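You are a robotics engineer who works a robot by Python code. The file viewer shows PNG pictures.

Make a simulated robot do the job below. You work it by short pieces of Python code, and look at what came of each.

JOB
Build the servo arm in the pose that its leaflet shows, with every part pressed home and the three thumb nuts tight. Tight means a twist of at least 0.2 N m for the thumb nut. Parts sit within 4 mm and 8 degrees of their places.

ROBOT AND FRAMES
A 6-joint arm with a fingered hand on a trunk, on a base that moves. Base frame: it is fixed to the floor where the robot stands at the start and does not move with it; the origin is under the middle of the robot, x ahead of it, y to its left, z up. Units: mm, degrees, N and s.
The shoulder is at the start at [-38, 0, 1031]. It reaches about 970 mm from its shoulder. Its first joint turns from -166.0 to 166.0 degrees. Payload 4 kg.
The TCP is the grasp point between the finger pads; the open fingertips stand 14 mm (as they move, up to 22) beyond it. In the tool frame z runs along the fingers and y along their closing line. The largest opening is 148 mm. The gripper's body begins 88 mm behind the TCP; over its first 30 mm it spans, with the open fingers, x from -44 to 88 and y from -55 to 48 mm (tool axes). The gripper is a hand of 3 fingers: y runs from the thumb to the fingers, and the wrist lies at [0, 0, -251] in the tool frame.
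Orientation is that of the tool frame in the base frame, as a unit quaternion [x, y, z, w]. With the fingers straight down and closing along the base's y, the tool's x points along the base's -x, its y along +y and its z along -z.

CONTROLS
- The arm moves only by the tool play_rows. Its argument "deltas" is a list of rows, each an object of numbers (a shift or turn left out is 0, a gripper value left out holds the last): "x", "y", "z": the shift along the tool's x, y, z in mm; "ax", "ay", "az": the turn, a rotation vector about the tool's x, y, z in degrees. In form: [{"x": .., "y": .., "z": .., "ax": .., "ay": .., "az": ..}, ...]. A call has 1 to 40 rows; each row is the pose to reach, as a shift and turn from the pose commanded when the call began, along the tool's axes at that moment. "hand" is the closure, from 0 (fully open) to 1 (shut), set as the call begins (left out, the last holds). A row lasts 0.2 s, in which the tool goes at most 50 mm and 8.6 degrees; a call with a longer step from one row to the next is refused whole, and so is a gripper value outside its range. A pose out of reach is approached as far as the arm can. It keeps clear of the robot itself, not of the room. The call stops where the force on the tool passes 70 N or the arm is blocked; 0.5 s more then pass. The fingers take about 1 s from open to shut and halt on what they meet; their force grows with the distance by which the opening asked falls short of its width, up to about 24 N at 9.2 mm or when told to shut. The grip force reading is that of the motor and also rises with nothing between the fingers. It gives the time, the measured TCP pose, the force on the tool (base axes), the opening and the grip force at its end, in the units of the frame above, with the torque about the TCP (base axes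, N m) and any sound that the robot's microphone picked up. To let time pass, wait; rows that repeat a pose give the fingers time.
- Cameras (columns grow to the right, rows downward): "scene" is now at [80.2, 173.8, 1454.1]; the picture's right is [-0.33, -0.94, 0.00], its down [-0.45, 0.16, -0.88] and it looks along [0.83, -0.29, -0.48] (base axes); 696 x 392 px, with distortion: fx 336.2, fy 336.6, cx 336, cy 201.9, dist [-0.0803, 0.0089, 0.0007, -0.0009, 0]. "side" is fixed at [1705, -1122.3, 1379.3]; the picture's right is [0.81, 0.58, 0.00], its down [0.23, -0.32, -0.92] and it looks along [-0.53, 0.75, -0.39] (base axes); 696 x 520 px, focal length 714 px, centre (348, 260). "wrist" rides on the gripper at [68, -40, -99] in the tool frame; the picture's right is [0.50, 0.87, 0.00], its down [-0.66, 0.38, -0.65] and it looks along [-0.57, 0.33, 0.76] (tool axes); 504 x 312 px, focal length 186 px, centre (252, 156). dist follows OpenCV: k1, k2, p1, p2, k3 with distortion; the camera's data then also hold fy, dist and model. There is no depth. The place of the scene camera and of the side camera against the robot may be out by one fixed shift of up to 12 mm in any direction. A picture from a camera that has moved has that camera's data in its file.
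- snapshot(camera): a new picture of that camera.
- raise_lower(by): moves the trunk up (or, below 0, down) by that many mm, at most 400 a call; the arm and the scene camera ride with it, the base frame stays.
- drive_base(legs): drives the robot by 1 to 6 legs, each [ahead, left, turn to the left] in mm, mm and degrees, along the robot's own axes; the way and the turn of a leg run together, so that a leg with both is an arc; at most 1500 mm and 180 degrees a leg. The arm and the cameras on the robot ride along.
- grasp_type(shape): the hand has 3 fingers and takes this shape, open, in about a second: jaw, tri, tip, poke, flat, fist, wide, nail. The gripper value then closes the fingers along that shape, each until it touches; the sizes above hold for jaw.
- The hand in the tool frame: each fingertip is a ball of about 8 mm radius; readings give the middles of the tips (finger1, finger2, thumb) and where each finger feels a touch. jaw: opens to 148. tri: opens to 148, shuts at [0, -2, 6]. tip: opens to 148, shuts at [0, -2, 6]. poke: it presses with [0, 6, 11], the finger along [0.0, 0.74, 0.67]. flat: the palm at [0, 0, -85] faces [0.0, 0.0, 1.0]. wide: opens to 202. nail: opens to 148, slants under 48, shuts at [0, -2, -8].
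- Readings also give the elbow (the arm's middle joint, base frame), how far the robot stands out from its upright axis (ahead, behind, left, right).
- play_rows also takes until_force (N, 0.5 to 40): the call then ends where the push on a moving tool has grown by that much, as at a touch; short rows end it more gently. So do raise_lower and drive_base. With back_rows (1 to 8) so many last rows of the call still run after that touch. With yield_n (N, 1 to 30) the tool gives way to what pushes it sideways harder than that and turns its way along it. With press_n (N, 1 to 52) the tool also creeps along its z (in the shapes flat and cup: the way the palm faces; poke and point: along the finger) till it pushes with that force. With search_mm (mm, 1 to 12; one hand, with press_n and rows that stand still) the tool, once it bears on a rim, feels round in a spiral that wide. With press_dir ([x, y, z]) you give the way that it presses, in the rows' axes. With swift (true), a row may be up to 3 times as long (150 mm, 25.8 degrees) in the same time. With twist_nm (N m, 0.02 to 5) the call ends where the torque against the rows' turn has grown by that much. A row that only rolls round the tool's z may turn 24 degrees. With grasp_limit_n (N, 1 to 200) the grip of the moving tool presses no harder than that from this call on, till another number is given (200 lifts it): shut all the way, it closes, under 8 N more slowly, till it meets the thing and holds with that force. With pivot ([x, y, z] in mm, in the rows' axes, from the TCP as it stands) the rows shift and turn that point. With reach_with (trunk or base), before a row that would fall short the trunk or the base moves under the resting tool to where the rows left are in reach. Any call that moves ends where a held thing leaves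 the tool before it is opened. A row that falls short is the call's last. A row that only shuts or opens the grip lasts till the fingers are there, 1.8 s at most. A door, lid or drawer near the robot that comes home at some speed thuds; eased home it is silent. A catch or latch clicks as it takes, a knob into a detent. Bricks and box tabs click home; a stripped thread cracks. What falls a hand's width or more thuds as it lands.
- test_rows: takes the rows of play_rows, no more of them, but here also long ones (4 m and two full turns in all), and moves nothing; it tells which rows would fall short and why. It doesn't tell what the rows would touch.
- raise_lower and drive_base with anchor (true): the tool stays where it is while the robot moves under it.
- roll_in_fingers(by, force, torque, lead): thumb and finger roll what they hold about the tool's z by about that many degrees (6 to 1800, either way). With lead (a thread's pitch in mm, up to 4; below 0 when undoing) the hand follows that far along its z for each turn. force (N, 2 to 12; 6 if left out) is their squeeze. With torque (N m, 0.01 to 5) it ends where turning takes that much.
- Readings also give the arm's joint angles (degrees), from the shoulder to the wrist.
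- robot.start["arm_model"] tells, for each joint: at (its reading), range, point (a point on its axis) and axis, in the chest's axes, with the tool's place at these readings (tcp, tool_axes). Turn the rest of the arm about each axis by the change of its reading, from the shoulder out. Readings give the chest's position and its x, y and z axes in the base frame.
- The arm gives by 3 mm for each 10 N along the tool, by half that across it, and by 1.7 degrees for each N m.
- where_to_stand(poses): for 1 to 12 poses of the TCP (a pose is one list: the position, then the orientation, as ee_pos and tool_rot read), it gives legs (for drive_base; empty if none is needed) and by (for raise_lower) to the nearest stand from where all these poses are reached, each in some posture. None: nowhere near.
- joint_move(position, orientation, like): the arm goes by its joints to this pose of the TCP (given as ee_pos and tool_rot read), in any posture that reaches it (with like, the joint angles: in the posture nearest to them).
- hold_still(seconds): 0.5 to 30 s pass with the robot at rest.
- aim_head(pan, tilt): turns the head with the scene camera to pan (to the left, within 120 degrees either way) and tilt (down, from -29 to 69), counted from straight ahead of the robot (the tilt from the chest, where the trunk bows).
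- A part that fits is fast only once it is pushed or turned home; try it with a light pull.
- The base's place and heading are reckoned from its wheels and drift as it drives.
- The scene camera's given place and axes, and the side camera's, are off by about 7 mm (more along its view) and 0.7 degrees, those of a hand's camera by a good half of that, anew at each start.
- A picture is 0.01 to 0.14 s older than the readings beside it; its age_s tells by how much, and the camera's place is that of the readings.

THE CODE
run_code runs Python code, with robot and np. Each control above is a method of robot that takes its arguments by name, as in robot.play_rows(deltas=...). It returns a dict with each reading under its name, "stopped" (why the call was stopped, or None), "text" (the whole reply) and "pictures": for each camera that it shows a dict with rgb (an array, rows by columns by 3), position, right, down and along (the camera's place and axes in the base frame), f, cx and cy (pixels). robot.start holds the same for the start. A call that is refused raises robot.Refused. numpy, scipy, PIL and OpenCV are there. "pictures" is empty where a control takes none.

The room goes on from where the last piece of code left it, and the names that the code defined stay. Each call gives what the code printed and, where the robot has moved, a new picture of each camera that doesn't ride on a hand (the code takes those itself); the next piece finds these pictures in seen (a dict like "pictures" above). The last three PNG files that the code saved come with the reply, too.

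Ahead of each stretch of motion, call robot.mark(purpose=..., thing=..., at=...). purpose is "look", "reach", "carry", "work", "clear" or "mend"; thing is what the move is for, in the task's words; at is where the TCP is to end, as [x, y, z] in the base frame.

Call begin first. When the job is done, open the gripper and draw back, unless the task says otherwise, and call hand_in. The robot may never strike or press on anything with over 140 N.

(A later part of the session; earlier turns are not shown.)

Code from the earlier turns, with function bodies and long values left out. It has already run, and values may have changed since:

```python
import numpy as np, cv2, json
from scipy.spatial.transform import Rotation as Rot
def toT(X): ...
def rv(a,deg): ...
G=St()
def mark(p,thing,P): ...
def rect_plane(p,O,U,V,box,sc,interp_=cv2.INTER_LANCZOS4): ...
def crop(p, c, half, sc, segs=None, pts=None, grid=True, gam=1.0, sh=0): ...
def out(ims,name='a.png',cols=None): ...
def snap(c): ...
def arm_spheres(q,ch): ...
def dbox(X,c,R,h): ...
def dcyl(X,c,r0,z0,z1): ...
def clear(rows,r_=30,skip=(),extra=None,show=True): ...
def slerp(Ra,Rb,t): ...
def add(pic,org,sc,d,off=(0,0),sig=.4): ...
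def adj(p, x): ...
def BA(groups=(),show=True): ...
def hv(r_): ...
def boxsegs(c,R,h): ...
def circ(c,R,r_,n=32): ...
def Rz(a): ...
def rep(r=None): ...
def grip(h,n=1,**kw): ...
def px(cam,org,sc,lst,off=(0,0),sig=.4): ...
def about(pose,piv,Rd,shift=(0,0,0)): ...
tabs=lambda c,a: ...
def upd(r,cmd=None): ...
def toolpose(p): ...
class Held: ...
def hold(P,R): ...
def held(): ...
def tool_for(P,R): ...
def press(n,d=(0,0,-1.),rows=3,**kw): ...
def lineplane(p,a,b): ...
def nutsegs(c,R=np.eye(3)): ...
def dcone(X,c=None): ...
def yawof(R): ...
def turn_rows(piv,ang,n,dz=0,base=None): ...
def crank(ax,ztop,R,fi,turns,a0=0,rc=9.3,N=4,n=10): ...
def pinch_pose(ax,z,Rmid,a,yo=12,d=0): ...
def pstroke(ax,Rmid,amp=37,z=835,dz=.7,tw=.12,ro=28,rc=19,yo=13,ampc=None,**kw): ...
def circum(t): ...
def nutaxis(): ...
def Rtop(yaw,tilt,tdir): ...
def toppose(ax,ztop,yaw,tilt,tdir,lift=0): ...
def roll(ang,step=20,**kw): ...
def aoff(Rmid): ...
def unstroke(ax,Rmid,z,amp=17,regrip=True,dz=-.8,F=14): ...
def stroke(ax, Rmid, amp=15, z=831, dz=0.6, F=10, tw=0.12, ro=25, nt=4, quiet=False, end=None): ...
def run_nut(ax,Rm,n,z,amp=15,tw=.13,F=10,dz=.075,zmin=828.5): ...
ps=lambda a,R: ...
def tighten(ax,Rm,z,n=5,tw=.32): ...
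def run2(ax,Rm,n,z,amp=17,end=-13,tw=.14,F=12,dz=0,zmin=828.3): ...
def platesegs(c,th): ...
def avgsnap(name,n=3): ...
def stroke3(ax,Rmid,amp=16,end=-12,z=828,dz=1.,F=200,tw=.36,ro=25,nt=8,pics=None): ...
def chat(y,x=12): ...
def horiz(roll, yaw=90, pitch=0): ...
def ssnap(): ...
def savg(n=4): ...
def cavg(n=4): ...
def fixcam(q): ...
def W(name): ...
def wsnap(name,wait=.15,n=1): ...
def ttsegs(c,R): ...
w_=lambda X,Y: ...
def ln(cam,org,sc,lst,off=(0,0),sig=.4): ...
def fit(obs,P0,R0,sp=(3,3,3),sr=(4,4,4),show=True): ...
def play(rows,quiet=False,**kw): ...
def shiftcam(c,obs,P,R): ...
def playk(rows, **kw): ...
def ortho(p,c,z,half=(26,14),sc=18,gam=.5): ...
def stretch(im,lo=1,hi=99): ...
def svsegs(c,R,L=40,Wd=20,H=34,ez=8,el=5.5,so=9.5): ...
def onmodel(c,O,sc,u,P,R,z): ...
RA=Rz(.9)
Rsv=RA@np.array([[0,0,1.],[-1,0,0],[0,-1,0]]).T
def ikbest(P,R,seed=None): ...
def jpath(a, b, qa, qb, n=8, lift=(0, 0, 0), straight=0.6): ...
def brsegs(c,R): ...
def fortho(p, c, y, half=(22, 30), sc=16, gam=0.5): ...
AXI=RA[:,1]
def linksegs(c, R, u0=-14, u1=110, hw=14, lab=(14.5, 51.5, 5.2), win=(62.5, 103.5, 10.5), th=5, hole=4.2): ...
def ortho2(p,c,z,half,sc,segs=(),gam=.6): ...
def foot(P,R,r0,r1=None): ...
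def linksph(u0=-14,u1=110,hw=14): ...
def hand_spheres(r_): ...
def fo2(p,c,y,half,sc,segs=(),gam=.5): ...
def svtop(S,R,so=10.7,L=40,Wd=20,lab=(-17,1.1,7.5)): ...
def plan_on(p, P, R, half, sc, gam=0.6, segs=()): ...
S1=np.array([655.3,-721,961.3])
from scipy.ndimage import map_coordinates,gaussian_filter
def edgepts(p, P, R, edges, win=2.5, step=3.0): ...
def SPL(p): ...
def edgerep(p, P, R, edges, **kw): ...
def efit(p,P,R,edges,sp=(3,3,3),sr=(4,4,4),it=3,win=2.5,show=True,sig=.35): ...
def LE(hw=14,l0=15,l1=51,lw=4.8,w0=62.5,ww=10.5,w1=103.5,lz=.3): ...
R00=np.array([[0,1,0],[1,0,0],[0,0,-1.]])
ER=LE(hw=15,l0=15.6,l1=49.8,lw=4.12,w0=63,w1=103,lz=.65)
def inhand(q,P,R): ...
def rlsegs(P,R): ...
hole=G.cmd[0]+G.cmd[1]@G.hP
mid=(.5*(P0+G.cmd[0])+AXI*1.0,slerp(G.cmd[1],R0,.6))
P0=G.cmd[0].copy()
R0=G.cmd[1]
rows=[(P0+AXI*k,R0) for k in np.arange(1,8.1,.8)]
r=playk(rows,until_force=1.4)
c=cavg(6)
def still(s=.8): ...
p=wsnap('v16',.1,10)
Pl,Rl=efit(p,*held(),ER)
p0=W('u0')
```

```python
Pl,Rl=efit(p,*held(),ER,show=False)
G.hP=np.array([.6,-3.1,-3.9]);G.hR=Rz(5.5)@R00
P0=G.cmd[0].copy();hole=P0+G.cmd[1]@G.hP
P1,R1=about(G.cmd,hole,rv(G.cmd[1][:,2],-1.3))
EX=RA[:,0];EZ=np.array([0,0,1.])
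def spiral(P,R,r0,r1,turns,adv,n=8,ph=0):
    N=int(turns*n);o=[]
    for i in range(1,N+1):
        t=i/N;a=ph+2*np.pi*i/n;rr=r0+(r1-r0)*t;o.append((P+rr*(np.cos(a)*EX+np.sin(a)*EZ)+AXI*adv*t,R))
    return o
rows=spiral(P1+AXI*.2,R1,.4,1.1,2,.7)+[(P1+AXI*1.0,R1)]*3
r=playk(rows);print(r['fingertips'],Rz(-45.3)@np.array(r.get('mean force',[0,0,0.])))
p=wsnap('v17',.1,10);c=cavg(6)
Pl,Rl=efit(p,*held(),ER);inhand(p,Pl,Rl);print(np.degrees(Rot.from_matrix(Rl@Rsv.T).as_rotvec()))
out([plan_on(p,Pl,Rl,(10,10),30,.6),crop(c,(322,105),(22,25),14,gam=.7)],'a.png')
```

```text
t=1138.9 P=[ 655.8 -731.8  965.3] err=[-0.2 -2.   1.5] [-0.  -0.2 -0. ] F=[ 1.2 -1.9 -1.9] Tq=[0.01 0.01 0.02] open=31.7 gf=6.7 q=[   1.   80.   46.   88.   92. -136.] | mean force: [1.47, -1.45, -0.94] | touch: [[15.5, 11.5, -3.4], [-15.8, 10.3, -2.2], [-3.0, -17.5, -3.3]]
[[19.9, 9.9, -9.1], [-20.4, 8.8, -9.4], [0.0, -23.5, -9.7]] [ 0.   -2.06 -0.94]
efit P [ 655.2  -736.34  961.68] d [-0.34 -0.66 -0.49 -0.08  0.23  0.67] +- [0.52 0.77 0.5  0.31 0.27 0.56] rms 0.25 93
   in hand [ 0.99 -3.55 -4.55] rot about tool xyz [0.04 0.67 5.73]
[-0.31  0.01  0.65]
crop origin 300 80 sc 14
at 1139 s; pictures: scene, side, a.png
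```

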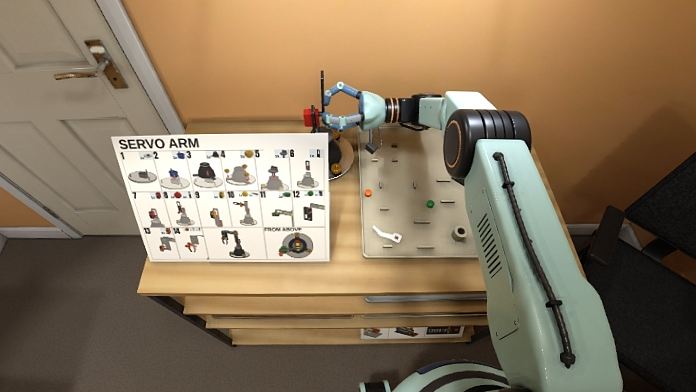

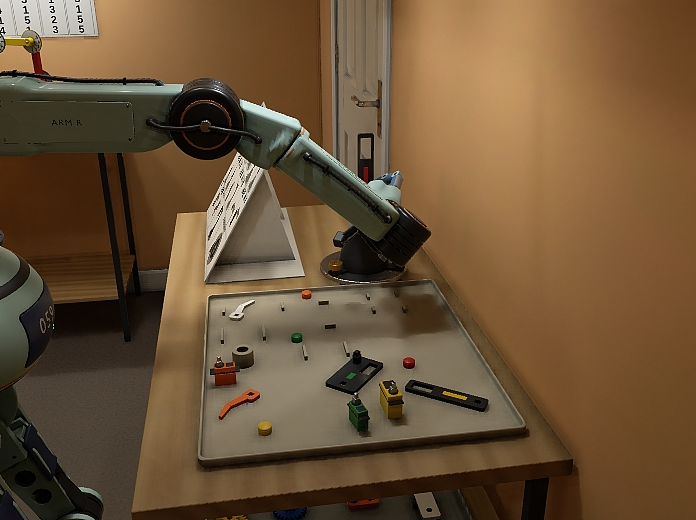

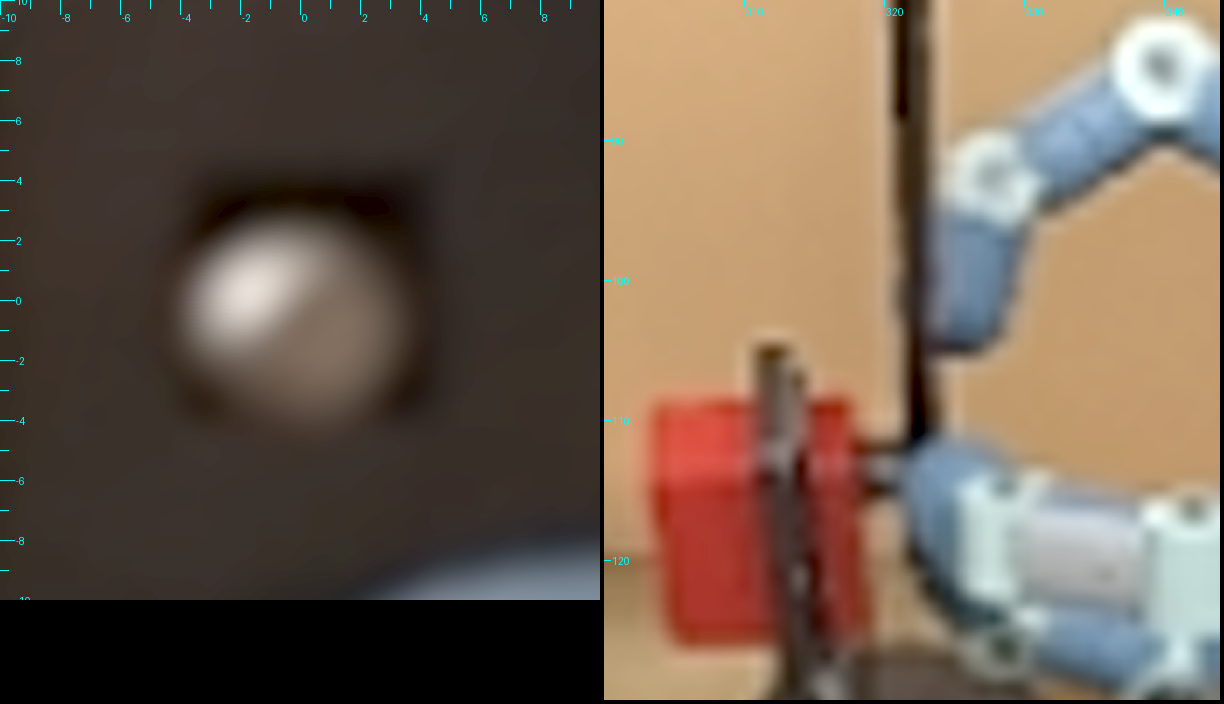

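```python
P0,R0=G.cmd;hb=P0+R0@(G.hP+[0,0,5])   # hole centre on the back face
Rd=rv(EZ,-3.5)@rv(EX,-3.5)
a=(P0-AXI*1.8,R0)
b1=about(a,hb-AXI*1.8,slerp(np.eye(3),Rd,.5),EZ*.3);b2=about(a,hb-AXI*1.8,Rd,EZ*.6-EX*.1)
rows=[(P0-AXI*1.0,R0),a,b1,b2,(b2[0]+AXI*.6,b2[1]),(b2[0]+AXI*1.1,b2[1])]+[(b2[0]+AXI*1.5,b2[1])]*4
r=playk(rows);print(r['fingertips'],Rz(-45.3)@np.array(r.get('mean force',[0,0,0.])))
p=wsnap('v18',.1,10);c=cavg(6)
Pl,Rl=efit(p,*held(),ER);inhand(p,Pl,Rl);print(np.degrees(Rot.from_matrix(Rl@Rsv.T).as_rotvec()))
out([plan_on(p,Pl,Rl,(10,10),30,.6),crop(c,(322,105),(22,25),14,gam=.7)],'a.png')
```

```text
t=1141.0 P=[ 655.8 -731.8  965.6] err=[ 0.  -1.9  1.1] [ 0.3 -0.  -0.3] F=[ 0.6 -0.6 -0.7] Tq=[-0.01 -0.03 -0.01] open=31.6 gf=6.4 q=[   1.   75.   56.   88.   87. -140.] | mean force: [1.1, -0.72, -0.3] | touch: [[14.6, 11.0, -3.0], [-16.0, 9.8, -1.8], [-3.0, -18.5, -3.3]]
[[19.9, 9.9, -9.1], [-20.4, 8.8, -9.4], [0.0, -23.5, -9.7]] [ 0.26 -1.29 -0.3 ]
efit P [ 654.98 -736.4   962.22] d [-0.35 -0.5  -0.48  0.36  0.14  0.49] +- [0.57 0.76 0.45 0.29 0.29 0.55] rms 0.22 93
   in hand [ 0.97 -3.58 -4.39] rot about tool xyz [-0.38  0.48  5.62]
[-3.1   0.16 -3.25]
crop origin 300 80 sc 14
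at 1141 s; pictures: scene, side, a.png
```

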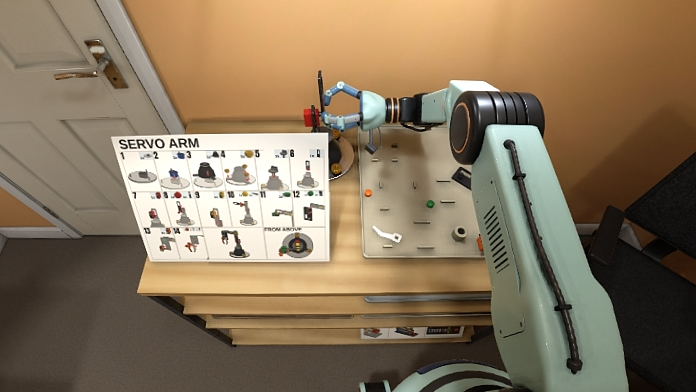

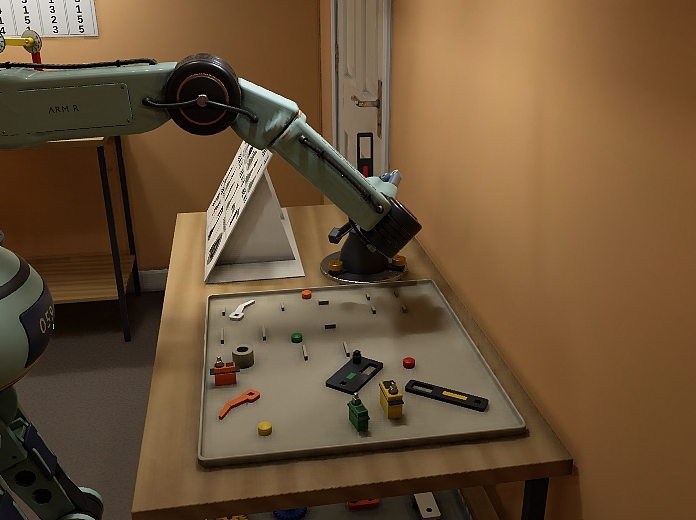

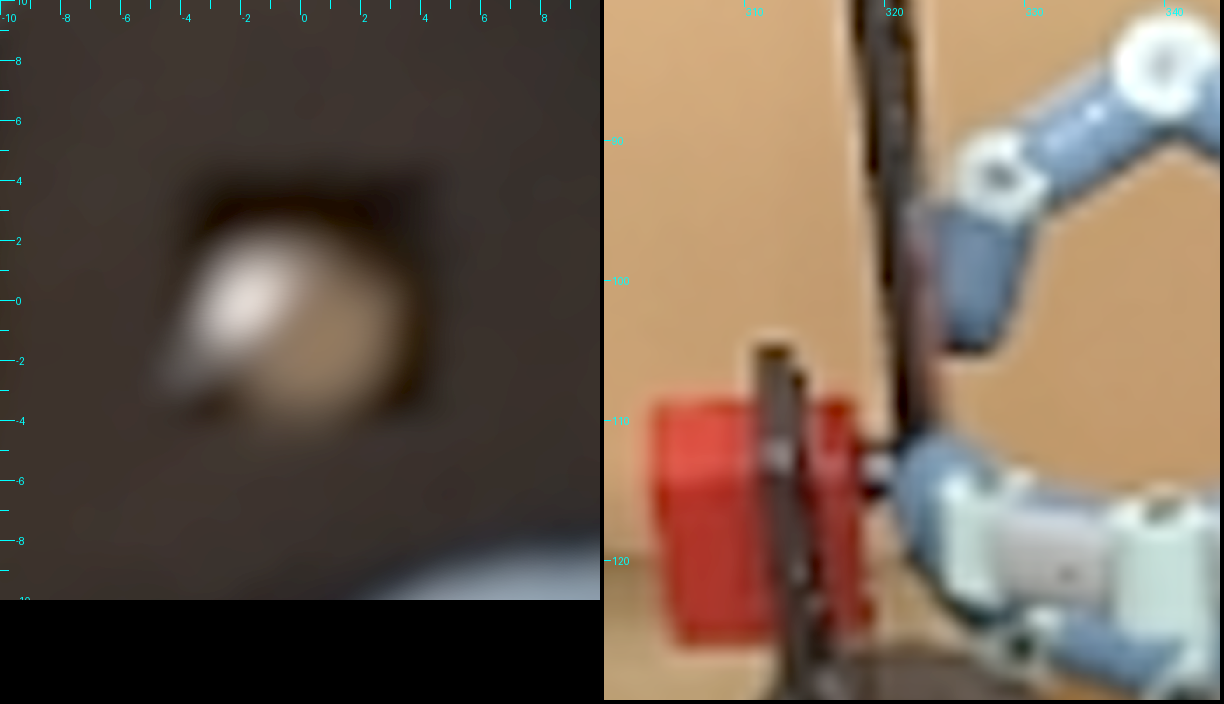

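```python
P0,R0=G.cmd
rows=[(P0+EZ*.4+AXI*.3,R0)]+[(P0+EX*1.8*t-EZ*1.3*t+AXI*(.3+.5*t),R0) for t in (.2,.4,.6,.8,1,1,1,1,1)]
r=playk(rows);print(r['fingertips'],Rz(-45.3)@np.array(r.get('mean force',[0,0,0.])))
p=wsnap('v19',.1,10);c=cavg(6)
Pl,Rl=efit(p,*held(),ER);inhand(p,Pl,Rl);print(np.degrees(Rot.from_matrix(Rl@Rsv.T).as_rotvec()))
out([plan_on(p,Pl,Rl,(10,10),30,.6),crop(c,(322,105),(22,25),14,gam=.7)],'a.png')
```

```text
t=1143.1 P=[ 657.5 -731.   963.2] err=[-0.1 -1.9  0. ] [ 0.3 -0.  -0.3] F=[-1.4 -2.3 -0.1] Tq=[-0.02 -0.01  0.03] open=32.3 gf=6.1 q=[   1.   75.   55.   88.   87. -140.] | mean force: [0.51, -2.24, -0.04] | touch: [[13.8, 12.2, -3.3], [-16.4, 9.6, -2.0], [-2.5, -17.1, -4.5]]
[[20.0, 10.5, -10.3], [-20.4, 8.8, -9.4], [0.0, -23.5, -9.7]] [-1.23 -1.94 -0.04]
efit P [ 656.45 -736.16  959.97] d [-0.59 -1.11 -0.33 -0.33  0.8   1.73] +- [0.59 0.78 0.47 0.29 0.3  0.55] rms 0.25 92
   in hand [ 1.17 -3.44 -5.01] rot about tool xyz [0.28 1.79 6.17]
[-3.81  0.76 -1.99]
crop origin 300 80 sc 14
at 1143 s; pictures: scene, side, a.png
```

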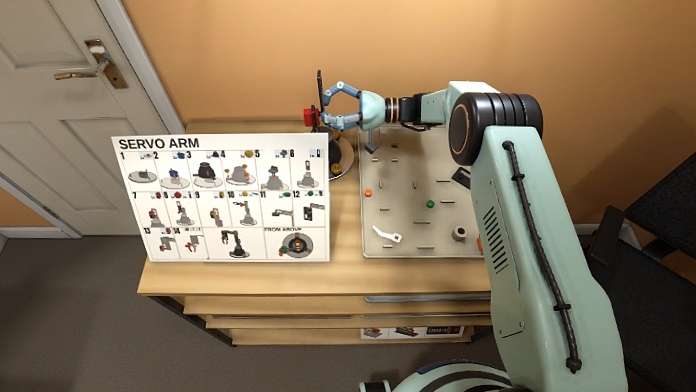

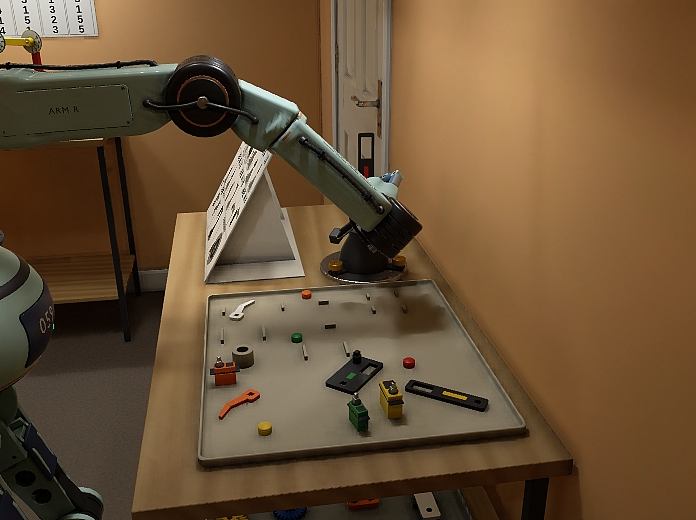

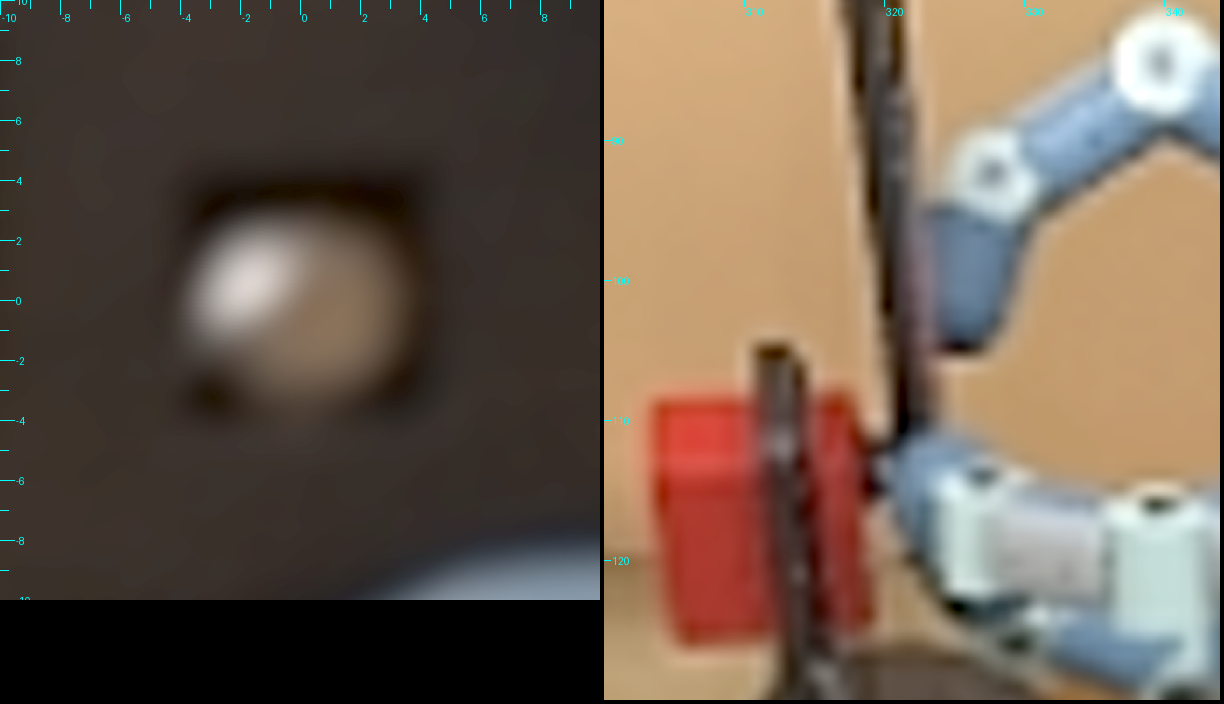

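```python
def pinm(p,P,R,show=True):
    # linear-light half-way edges of the pin's tip, right and top, in the link's frame
    im=rect_plane(p,P,-R[:,1],-R[:,0],(-7,-7,7,7),20,cv2.INTER_CUBIC).astype(float);L=((im/255)**2.2).mean(2);xs=np.arange(-7,7,.05)
    j,i=np.unravel_index(gaussian_filter(L,4).argmax(),L.shape);hx,hz=xs[i],-xs[j]
    row=L[np.abs(-xs-(hz-.8))<.5].mean(0);k=np.searchsorted(xs,hx+2.8);lv=row[k];e=k+np.argmax(row[k:]<lv/2)
    if show:print('highlight',round(hx,2),round(hz,2),'right edge',round(xs[e],2))
    return hx,hz
def look(nm,img='a.png'):
    global p,Pl,Rl
    p=wsnap(nm,.1,10);c=cavg(6)
    Pl,Rl=efit(p,*held(),ER,show=False);inhand(p,Pl,Rl);print('   vs target',np.degrees(Rot.from_matrix(Rl@Rtg.T).as_rotvec()).round(2));pinm(p,Pl,Rl)
    out([plan_on(p,Pl,Rl,(10,10),30,.6),crop(c,SCC,(22,25),14,gam=.7)],img)
Rtg=Rsv;SCC=(322,105)
for nm in ('v16','v17','v18','v19'):
    q=W(nm);P_,R_=efit(q,q['P']+q['R']@G.hP,q['R']@G.hR,ER,show=False);pinm(q,P_,R_)
mF=lambda r:(Rz(-45.3)@np.array(r.get('mean force',[0,0,0.]))).round(2)
P0,R0=G.cmd
R0=rv(R0[:,2],-.6)@R0
P1=P0-AXI*2.0-EX*1.5+EZ*2.2
rows=[(P0-AXI*1.2-EX*.5,R0),(P0-AXI*2-EX*1.2+EZ*.6,R0),(P1,R0),(P1,R0),(P1+AXI*.5,R0)]+[(P1+AXI*.9,R0)]*4
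r=playk(rows);print(mF(r));look('v20')
```

```text
highlight -2.65 0.15 right edge 1.55
highlight -1.65 0.35 right edge 2.6
highlight -1.8 -0.05 right edge 2.5
highlight -1.75 0.55 right edge 2.6
t=1145.0 P=[ 656.3 -731.   964.6] err=[ 0.1 -0.8 -0.8] [ 0.2  0.  -0.1] F=[ 0.2 -1.2 -3.2] Tq=[ 0.01 -0.01 -0.01] open=32.0 gf=5.8 q=[   1.   75.   56.   88.   87. -141.] | mean force: [-0.07, -0.65, -3.42] | touch: [[15.8, 10.8, -1.9], [-15.5, 9.6, -2.1], [-2.5, -18.6, -3.4]]
[-0.51 -0.41 -3.42]
   in hand [ 1.45 -4.39 -4.73] rot about tool xyz [-1.24  1.69  5.59]
   vs target [-2.38 -0.43 -1.77]
highlight -1.35 0.35 right edge 2.65
crop origin 300 80 sc 14
at 1145 s; pictures: scene, side, a.png
```

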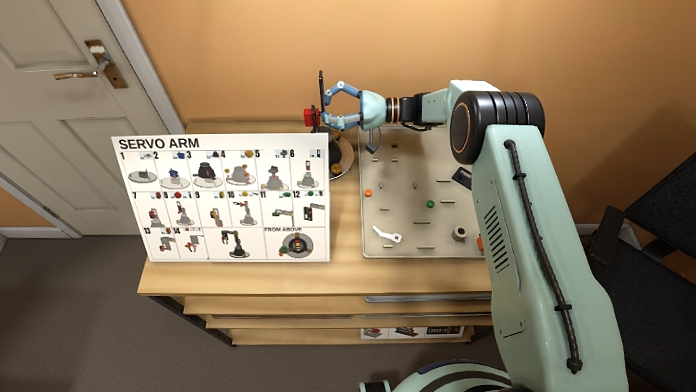

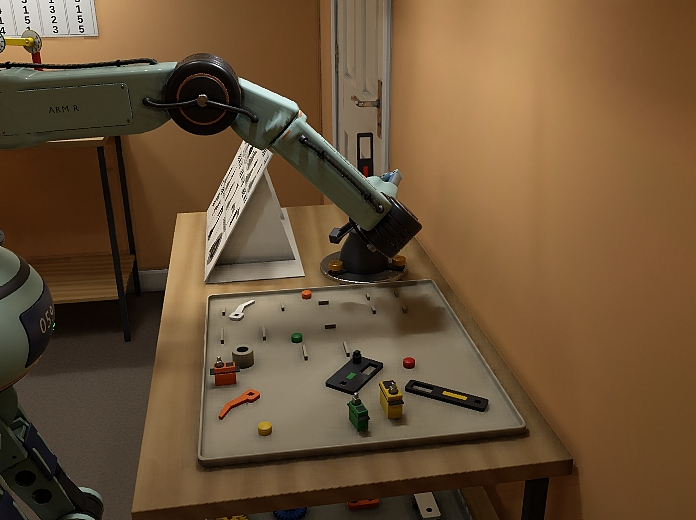

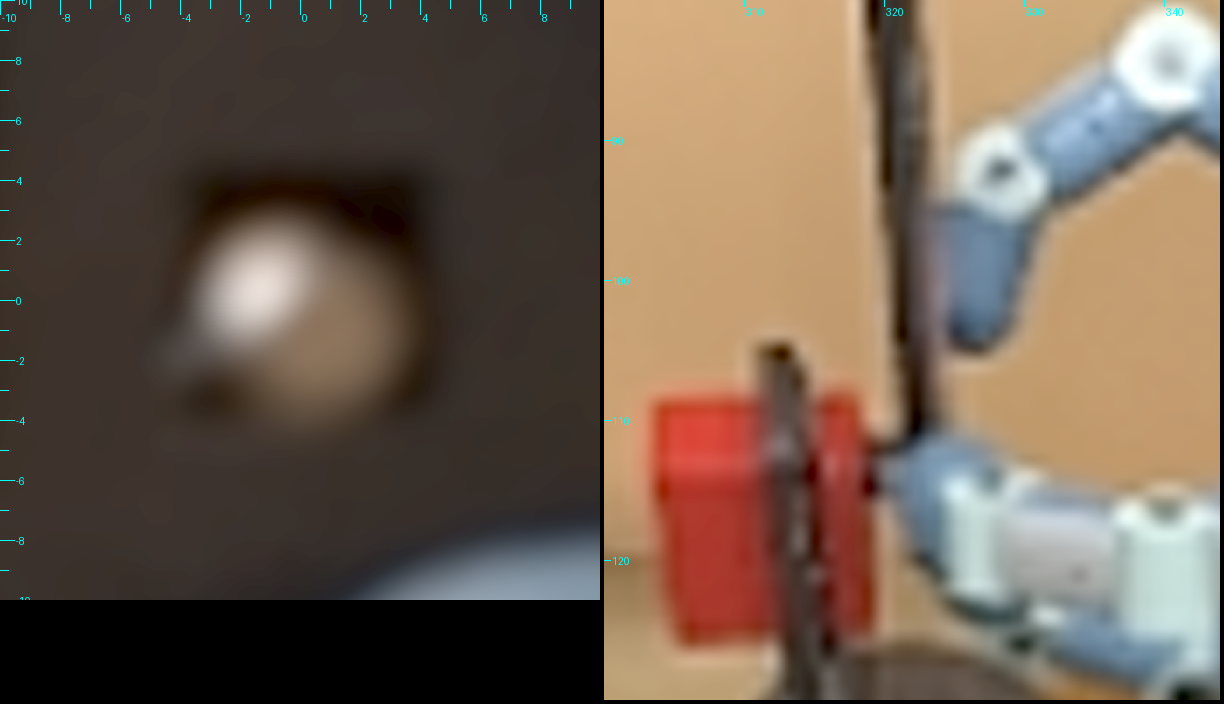

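```python
P0,R0=G.cmd;hb=P0+R0@(G.hP+[0,0,5])
Rd=rv(EZ,2.2)@rv(EX,1.5)
b1=about((P0,R0),hb,slerp(np.eye(3),Rd,.5),-EZ*.7-EX*.1);b2=about((P0,R0),hb,Rd,-EZ*1.1-EX*.3+AXI*.3)
r=playk([b1,b2,b2,b2,b2]);print(mF(r));look('v21')
```

```text
t=1146.2 P=[ 655.7 -731.1  964.4] err=[-0.2 -1.2  0.2] [ 0.3 -0.  -0. ] F=[ 0.4  0.2 -1.3] Tq=[0.01 0.03 0.  ] open=32.3 gf=6.0 q=[   1.   77.   51.   88.   90. -139.] | mean force: [0.24, -0.1, -0.61] | touch: [[15.1, 10.4, -2.4], [-15.0, 9.9, -2.1], [-2.0, -17.9, -2.9]]
[ 0.1  -0.24 -0.61]
   in hand [ 1.37 -3.9  -4.92] rot about tool xyz [0.4  1.23 5.16]
   vs target [-2.43 -0.86 -0.09]
highlight -0.55 1.15 right edge 3.65
crop origin 300 80 sc 14
at 1146 s; pictures: scene, side, a.png
```

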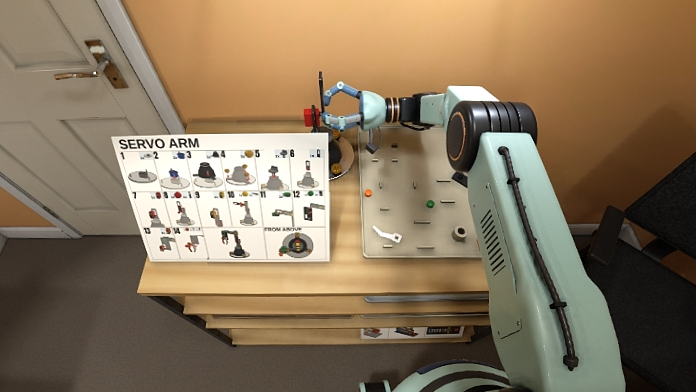

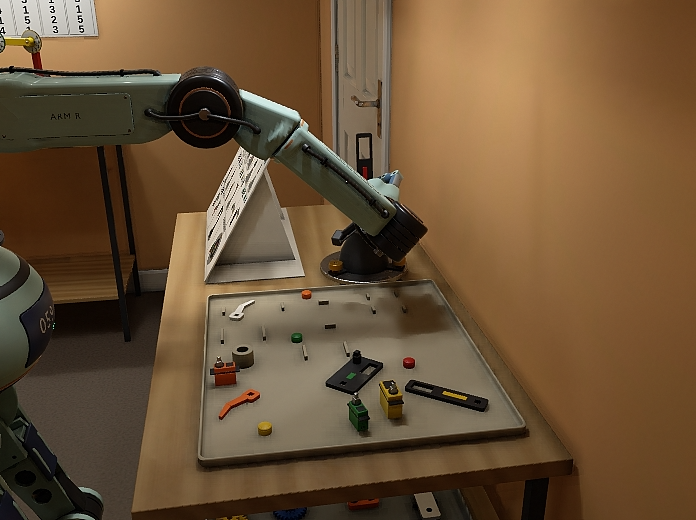

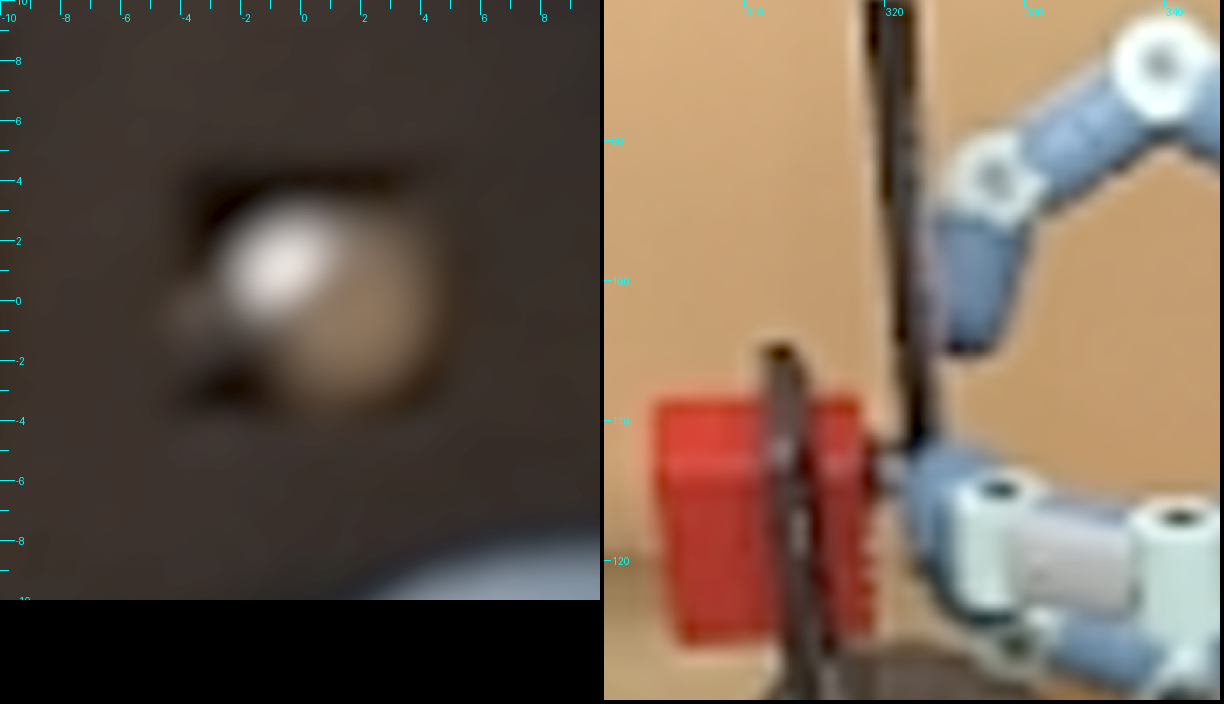

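```python
P0,R0=G.cmd
rows=[(P0+AXI*k,R0) for k in np.arange(1,9.1,1.0)]
r=playk(rows,until_force=1.8);print(G.P-P0);F=still(.5);look('v22')
```

```text
t=1147.6 P=[ 656.1 -728.2  963.1] err=[0. 0. 0.] [0. 0. 0.] F=[-0.2 -2.  -0.8] Tq=[-0.04 -0.02  0.02] open=32.4 gf=5.8 q=[   1.   78.   50.   88.   90. -139.] | touch: [[15.2, 11.0, -2.9], [-15.5, 9.2, -1.9], [-3.6, -17.1, -4.3]] | stopped in row 4: the force on the tool changed by as much as was asked; the commanded pose now lies on the row's line, as far along as the tool got
[ 0.21  1.75 -1.14]
mean F (T) [-0.04 -1.15 -0.35] P [ 656.1 -728.2  963.1] [[14.9, 11.0, -3.4], [-15.7, 9.5, -1.4], [-2.9, -18.2, -3.7]] 32.4
   in hand [ 1.04 -3.44 -4.68] rot about tool xyz [1.25 0.82 4.96]
   vs target [-3.21 -1.17 -0.5 ]
highlight -0.2 1.65 right edge 3.95
crop origin 300 80 sc 14
at 1148 s; pictures: scene, side, a.png
```

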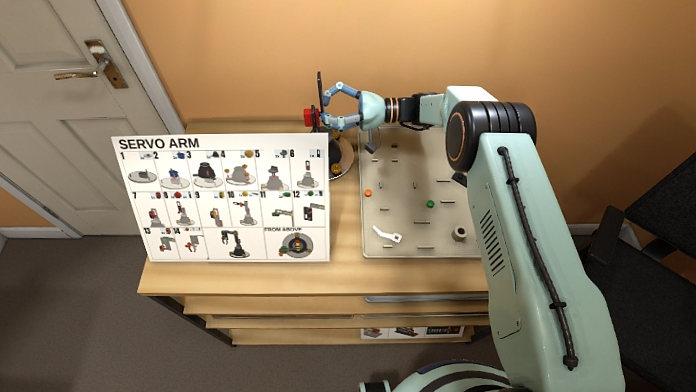

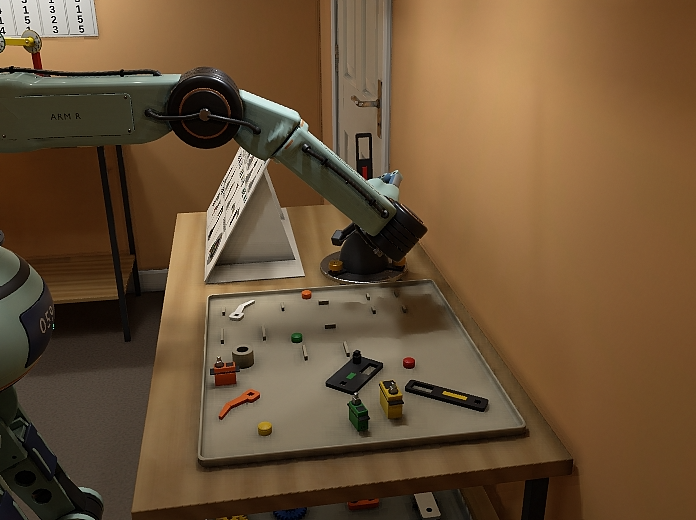

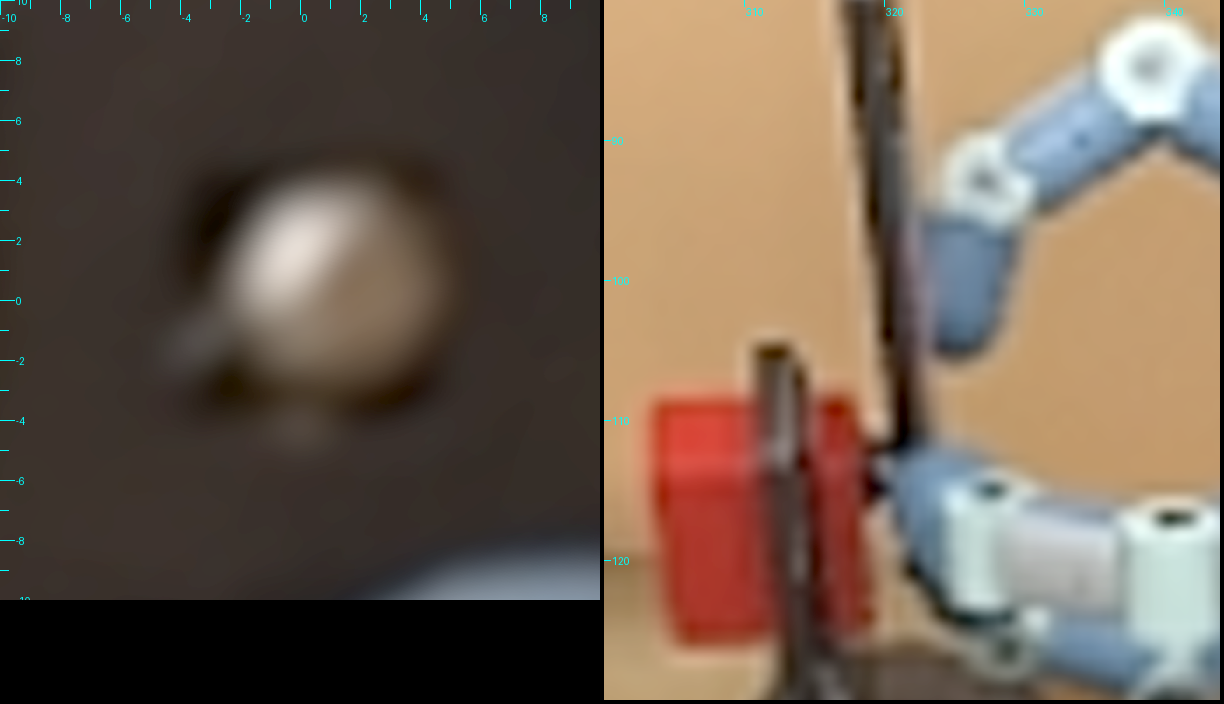

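```python
P0,R0=G.cmd;hb=P0+R0@(G.hP+[0,0,5])
Rd=rv(EX,2.3)@rv(AXI,1.0)@rv(EZ,.4)
b1=about((P0,R0),hb,slerp(np.eye(3),Rd,.5),EZ*.3);b2=about((P0,R0),hb,Rd,EZ*.5+AXI*.3)
rows=[b1,b2]+spiral(b2[0],b2[1],.5,.6,1,.8,n=6,ph=np.pi/2)+[(b2[0]+AXI*1.0,b2[1])]*4
r=playk(rows);print(mF(r));look('v23')
```

```text
t=1150.6 P=[ 656.2 -728.1  965.1] err=[ 0.1 -1.   1.5] [-0.1 -0.1 -0.1] F=[-0.4 -1.3 -3.5] Tq=[-0.03  0.01  0.  ] open=32.0 gf=6.3 q=[   1.   79.   48.   89.   91. -137.] | mean force: [0.53, -1.02, -3.23] | touch: [[15.4, 10.8, -1.5], [-14.7, 9.8, -1.5], [-2.4, -18.2, -2.7]]
[-0.35 -1.09 -3.23]
   in hand [ 1.29 -4.27 -4.87] rot about tool xyz [0.5  0.98 5.5 ]
   vs target [-0.26  0.29  0.06]
highlight 0.3 3.1 right edge 4.6
crop origin 300 80 sc 14
at 1151 s; pictures: scene, side, a.png
```

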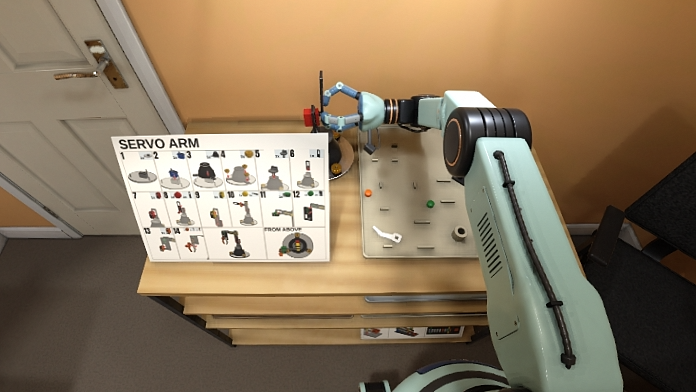

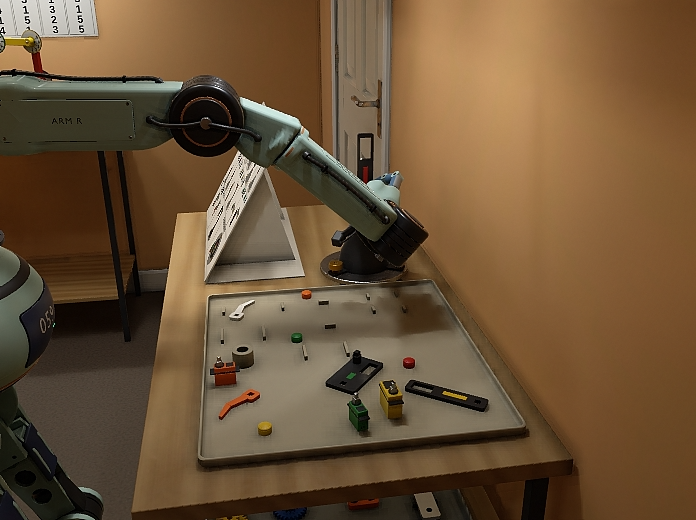

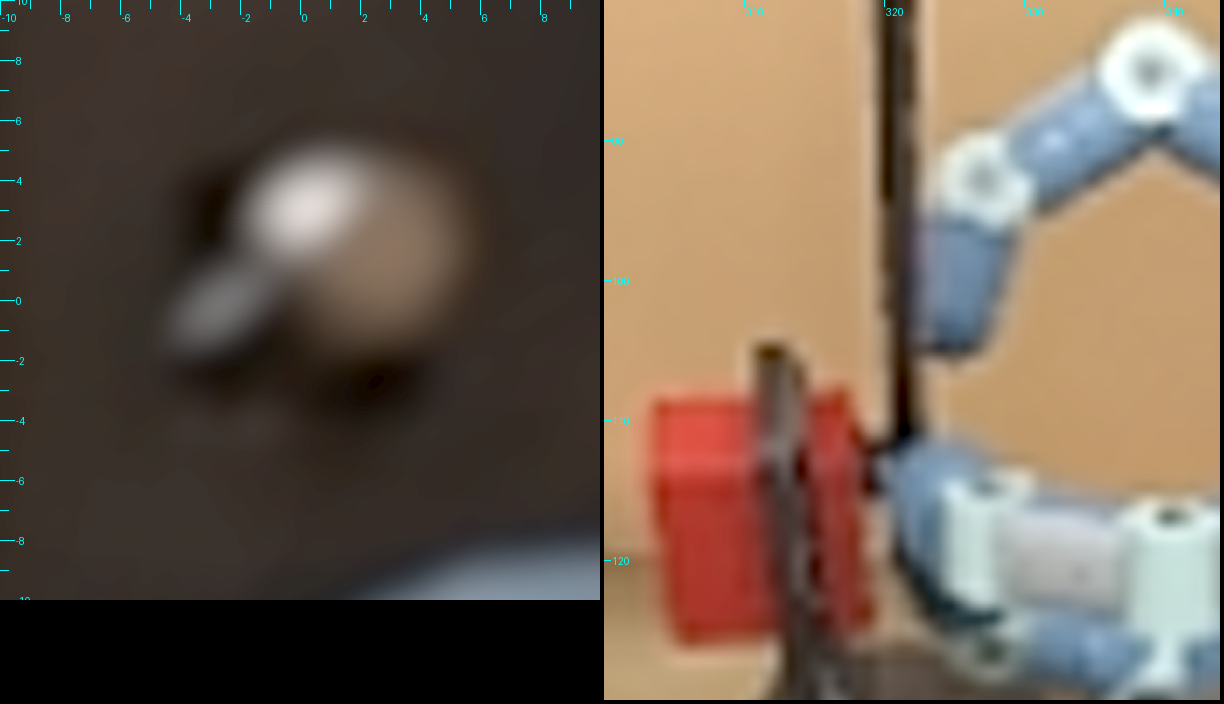

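```python
P0,R0=G.cmd
P1=P0-EZ*1.2-EX*.3
r=playk([(.5*(P0+P1),R0),(P1,R0),(P1+AXI*.5,R0),(P1+AXI*1.0,R0)]+[(P1+AXI*1.5,R0)]*4);print(mF(r));look('v24')
```

```text
t=1152.3 P=[ 656.4 -726.3  963.7] err=[ 0.6 -0.8  1.3] [-0.1 -0.1 -0.1] F=[-0.5  0.2 -1. ] Tq=[-0.   -0.01 -0.02] open=32.0 gf=6.3 q=[   0.   79.   48.   89.   91. -137.] | mean force: [0.4, -0.22, -0.29] | touch: [[14.6, 10.9, -2.7], [-14.5, 10.2, -1.8], [-2.3, -18.1, -3.5]]
[ 0.12 -0.44 -0.29]
   in hand [ 1.07 -3.64 -4.44] rot about tool xyz [-0.53  0.67  5.81]
   vs target [ 0.78  0.61 -0.2 ]
highlight 2.45 4.55 right edge 6.95
crop origin 300 80 sc 14
at 1152 s; pictures: scene, side, a.png
```

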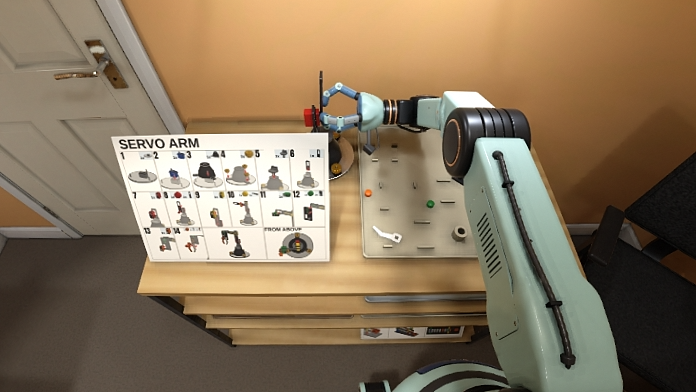

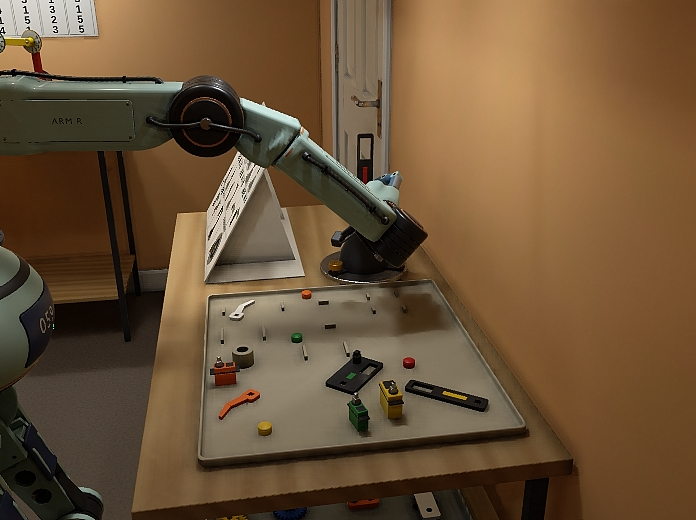

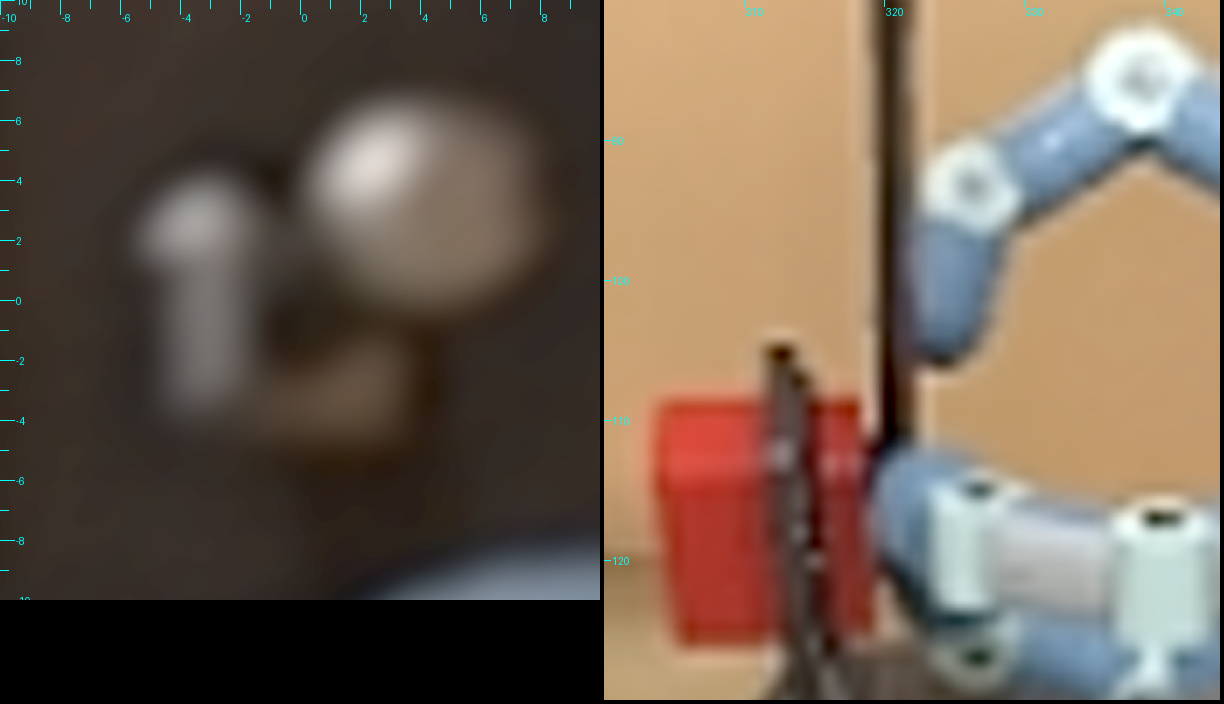

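```python
P0,R0=G.cmd
rows=[(P0+AXI*k,R0) for k in np.arange(.8,6.5,.8)]
r=playk(rows,until_force=2.5);print(G.P-P0,r['text'][-400:]);look('v25')
```

```text
t=1153.7 P=[ 656.2 -724.1  964.2] err=[0. 0. 0.] [0. 0. 0.] F=[ 0.3 -0.9 -0.8] Tq=[-0.04  0.    0.01] open=32.1 gf=6.4 q=[   0.   79.   48.   89.   91. -137.] | touch: [[15.4, 11.6, -1.4], [-15.2, 9.8, -1.4], [-1.0, -18.0, -3.6]] | stopped in row 5: the force on the tool changed by as much as was asked; the commanded pose now lies on the row's line, as far along as the tool got
[0.37 1.5  1.85]  y, heading: [687.9, -673.1, 44.7]
stands out: [714.0, 260.0, 334.0, 260.0]
chest position: [661.4, -699.5, 1166.3]
chest axes: [[0.71, 0.6997, -0.0795], [-0.7019, 0.7122, 0.0001], [0.0567, 0.0557, 0.9968]]
head pan, tilt: [-0.1, 58.0]
stops so far: 2
stopped in row 5: the force on the tool changed by as much as was asked; the commanded pose now lies on the row's line, as far along as the tool got
   in hand [ 1.41 -3.93 -5.08] rot about tool xyz [0.85 1.2  5.02]
   vs target [-0.62 -0.2   0.26]
highlight 2.5 4.85 right edge 5.35
crop origin 300 80 sc 14
at 1154 s; pictures: scene, side, a.png
```

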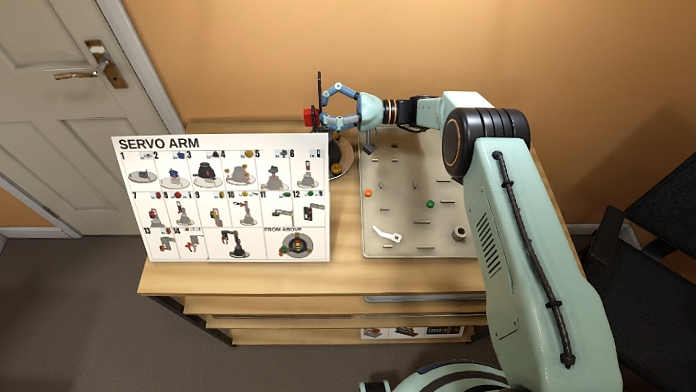

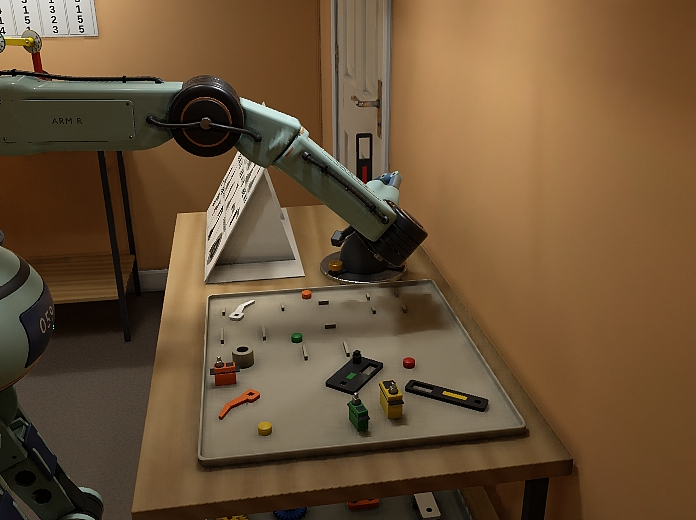

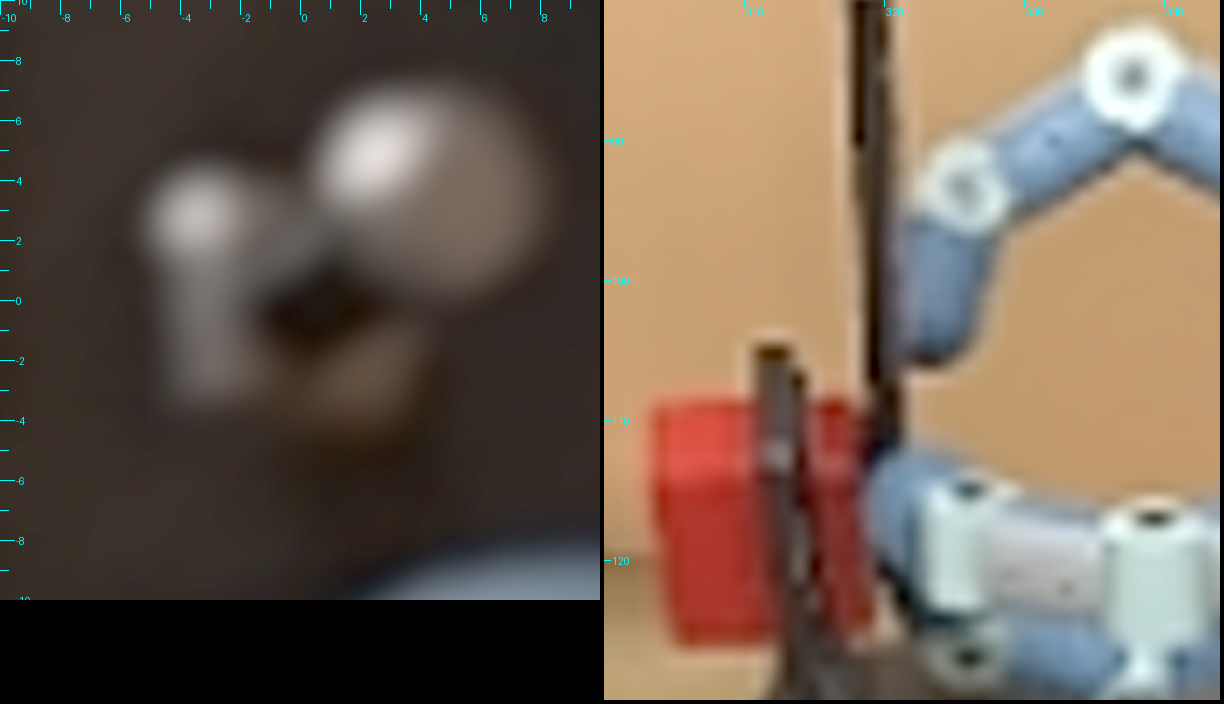

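```python
r=playk([G.cmd]*2,hand=1.0,grasp_limit_n=14)
r=press(5,AXI,rows=5);print(mF(r),[k for k in r if k not in robot.start]);look('v26')
```

```text
t=1154.2 P=[ 656.2 -724.2  964.1] err=[-0.  -0.1 -0.1] [0. 0. 0.] F=[ 0.3 -0.4 -1.4] Tq=[-0.02  0.02  0.01] open=31.8 gf=14.7 q=[   0.   79.   48.   89.   91. -137.] | mean force: [1.09, -1.01, -1.09] | touch: [[15.2, 10.5, -1.6], [-15.3, 10.1, -2.2], [-2.5, -17.6, -3.0]]
t=1155.4 P=[ 655.7 -722.9  962.5] err=[0. 0. 0.] [0. 0. 0.] F=[-0.2 -4.2 -1.9] Tq=[-0.08 -0.01  0.02] open=31.5 gf=13.9 q=[   0.   79.   48.   90.   91. -137.] | mean force: [2.07, -2.08, -1.44] | touch: [[15.2, 12.1, -2.3], [-15.3, 7.1, -2.1], [-4.6, -16.4, -3.2]] | heard: snap
[-0.02 -2.93 -1.44] ['mean force', 'touch', "joints allow a turn about the tool's z of", 'heard', 'stops so far']
   in hand [-9.76  5.82 11.91] rot about tool xyz [ -3.59 -27.18   3.05]
   vs target [  4.97  -1.85 -27.82]
highlight 3.6 3.05 right edge 6.45
crop origin 300 80 sc 14
at 1155 s; pictures: scene, side, a.png
```

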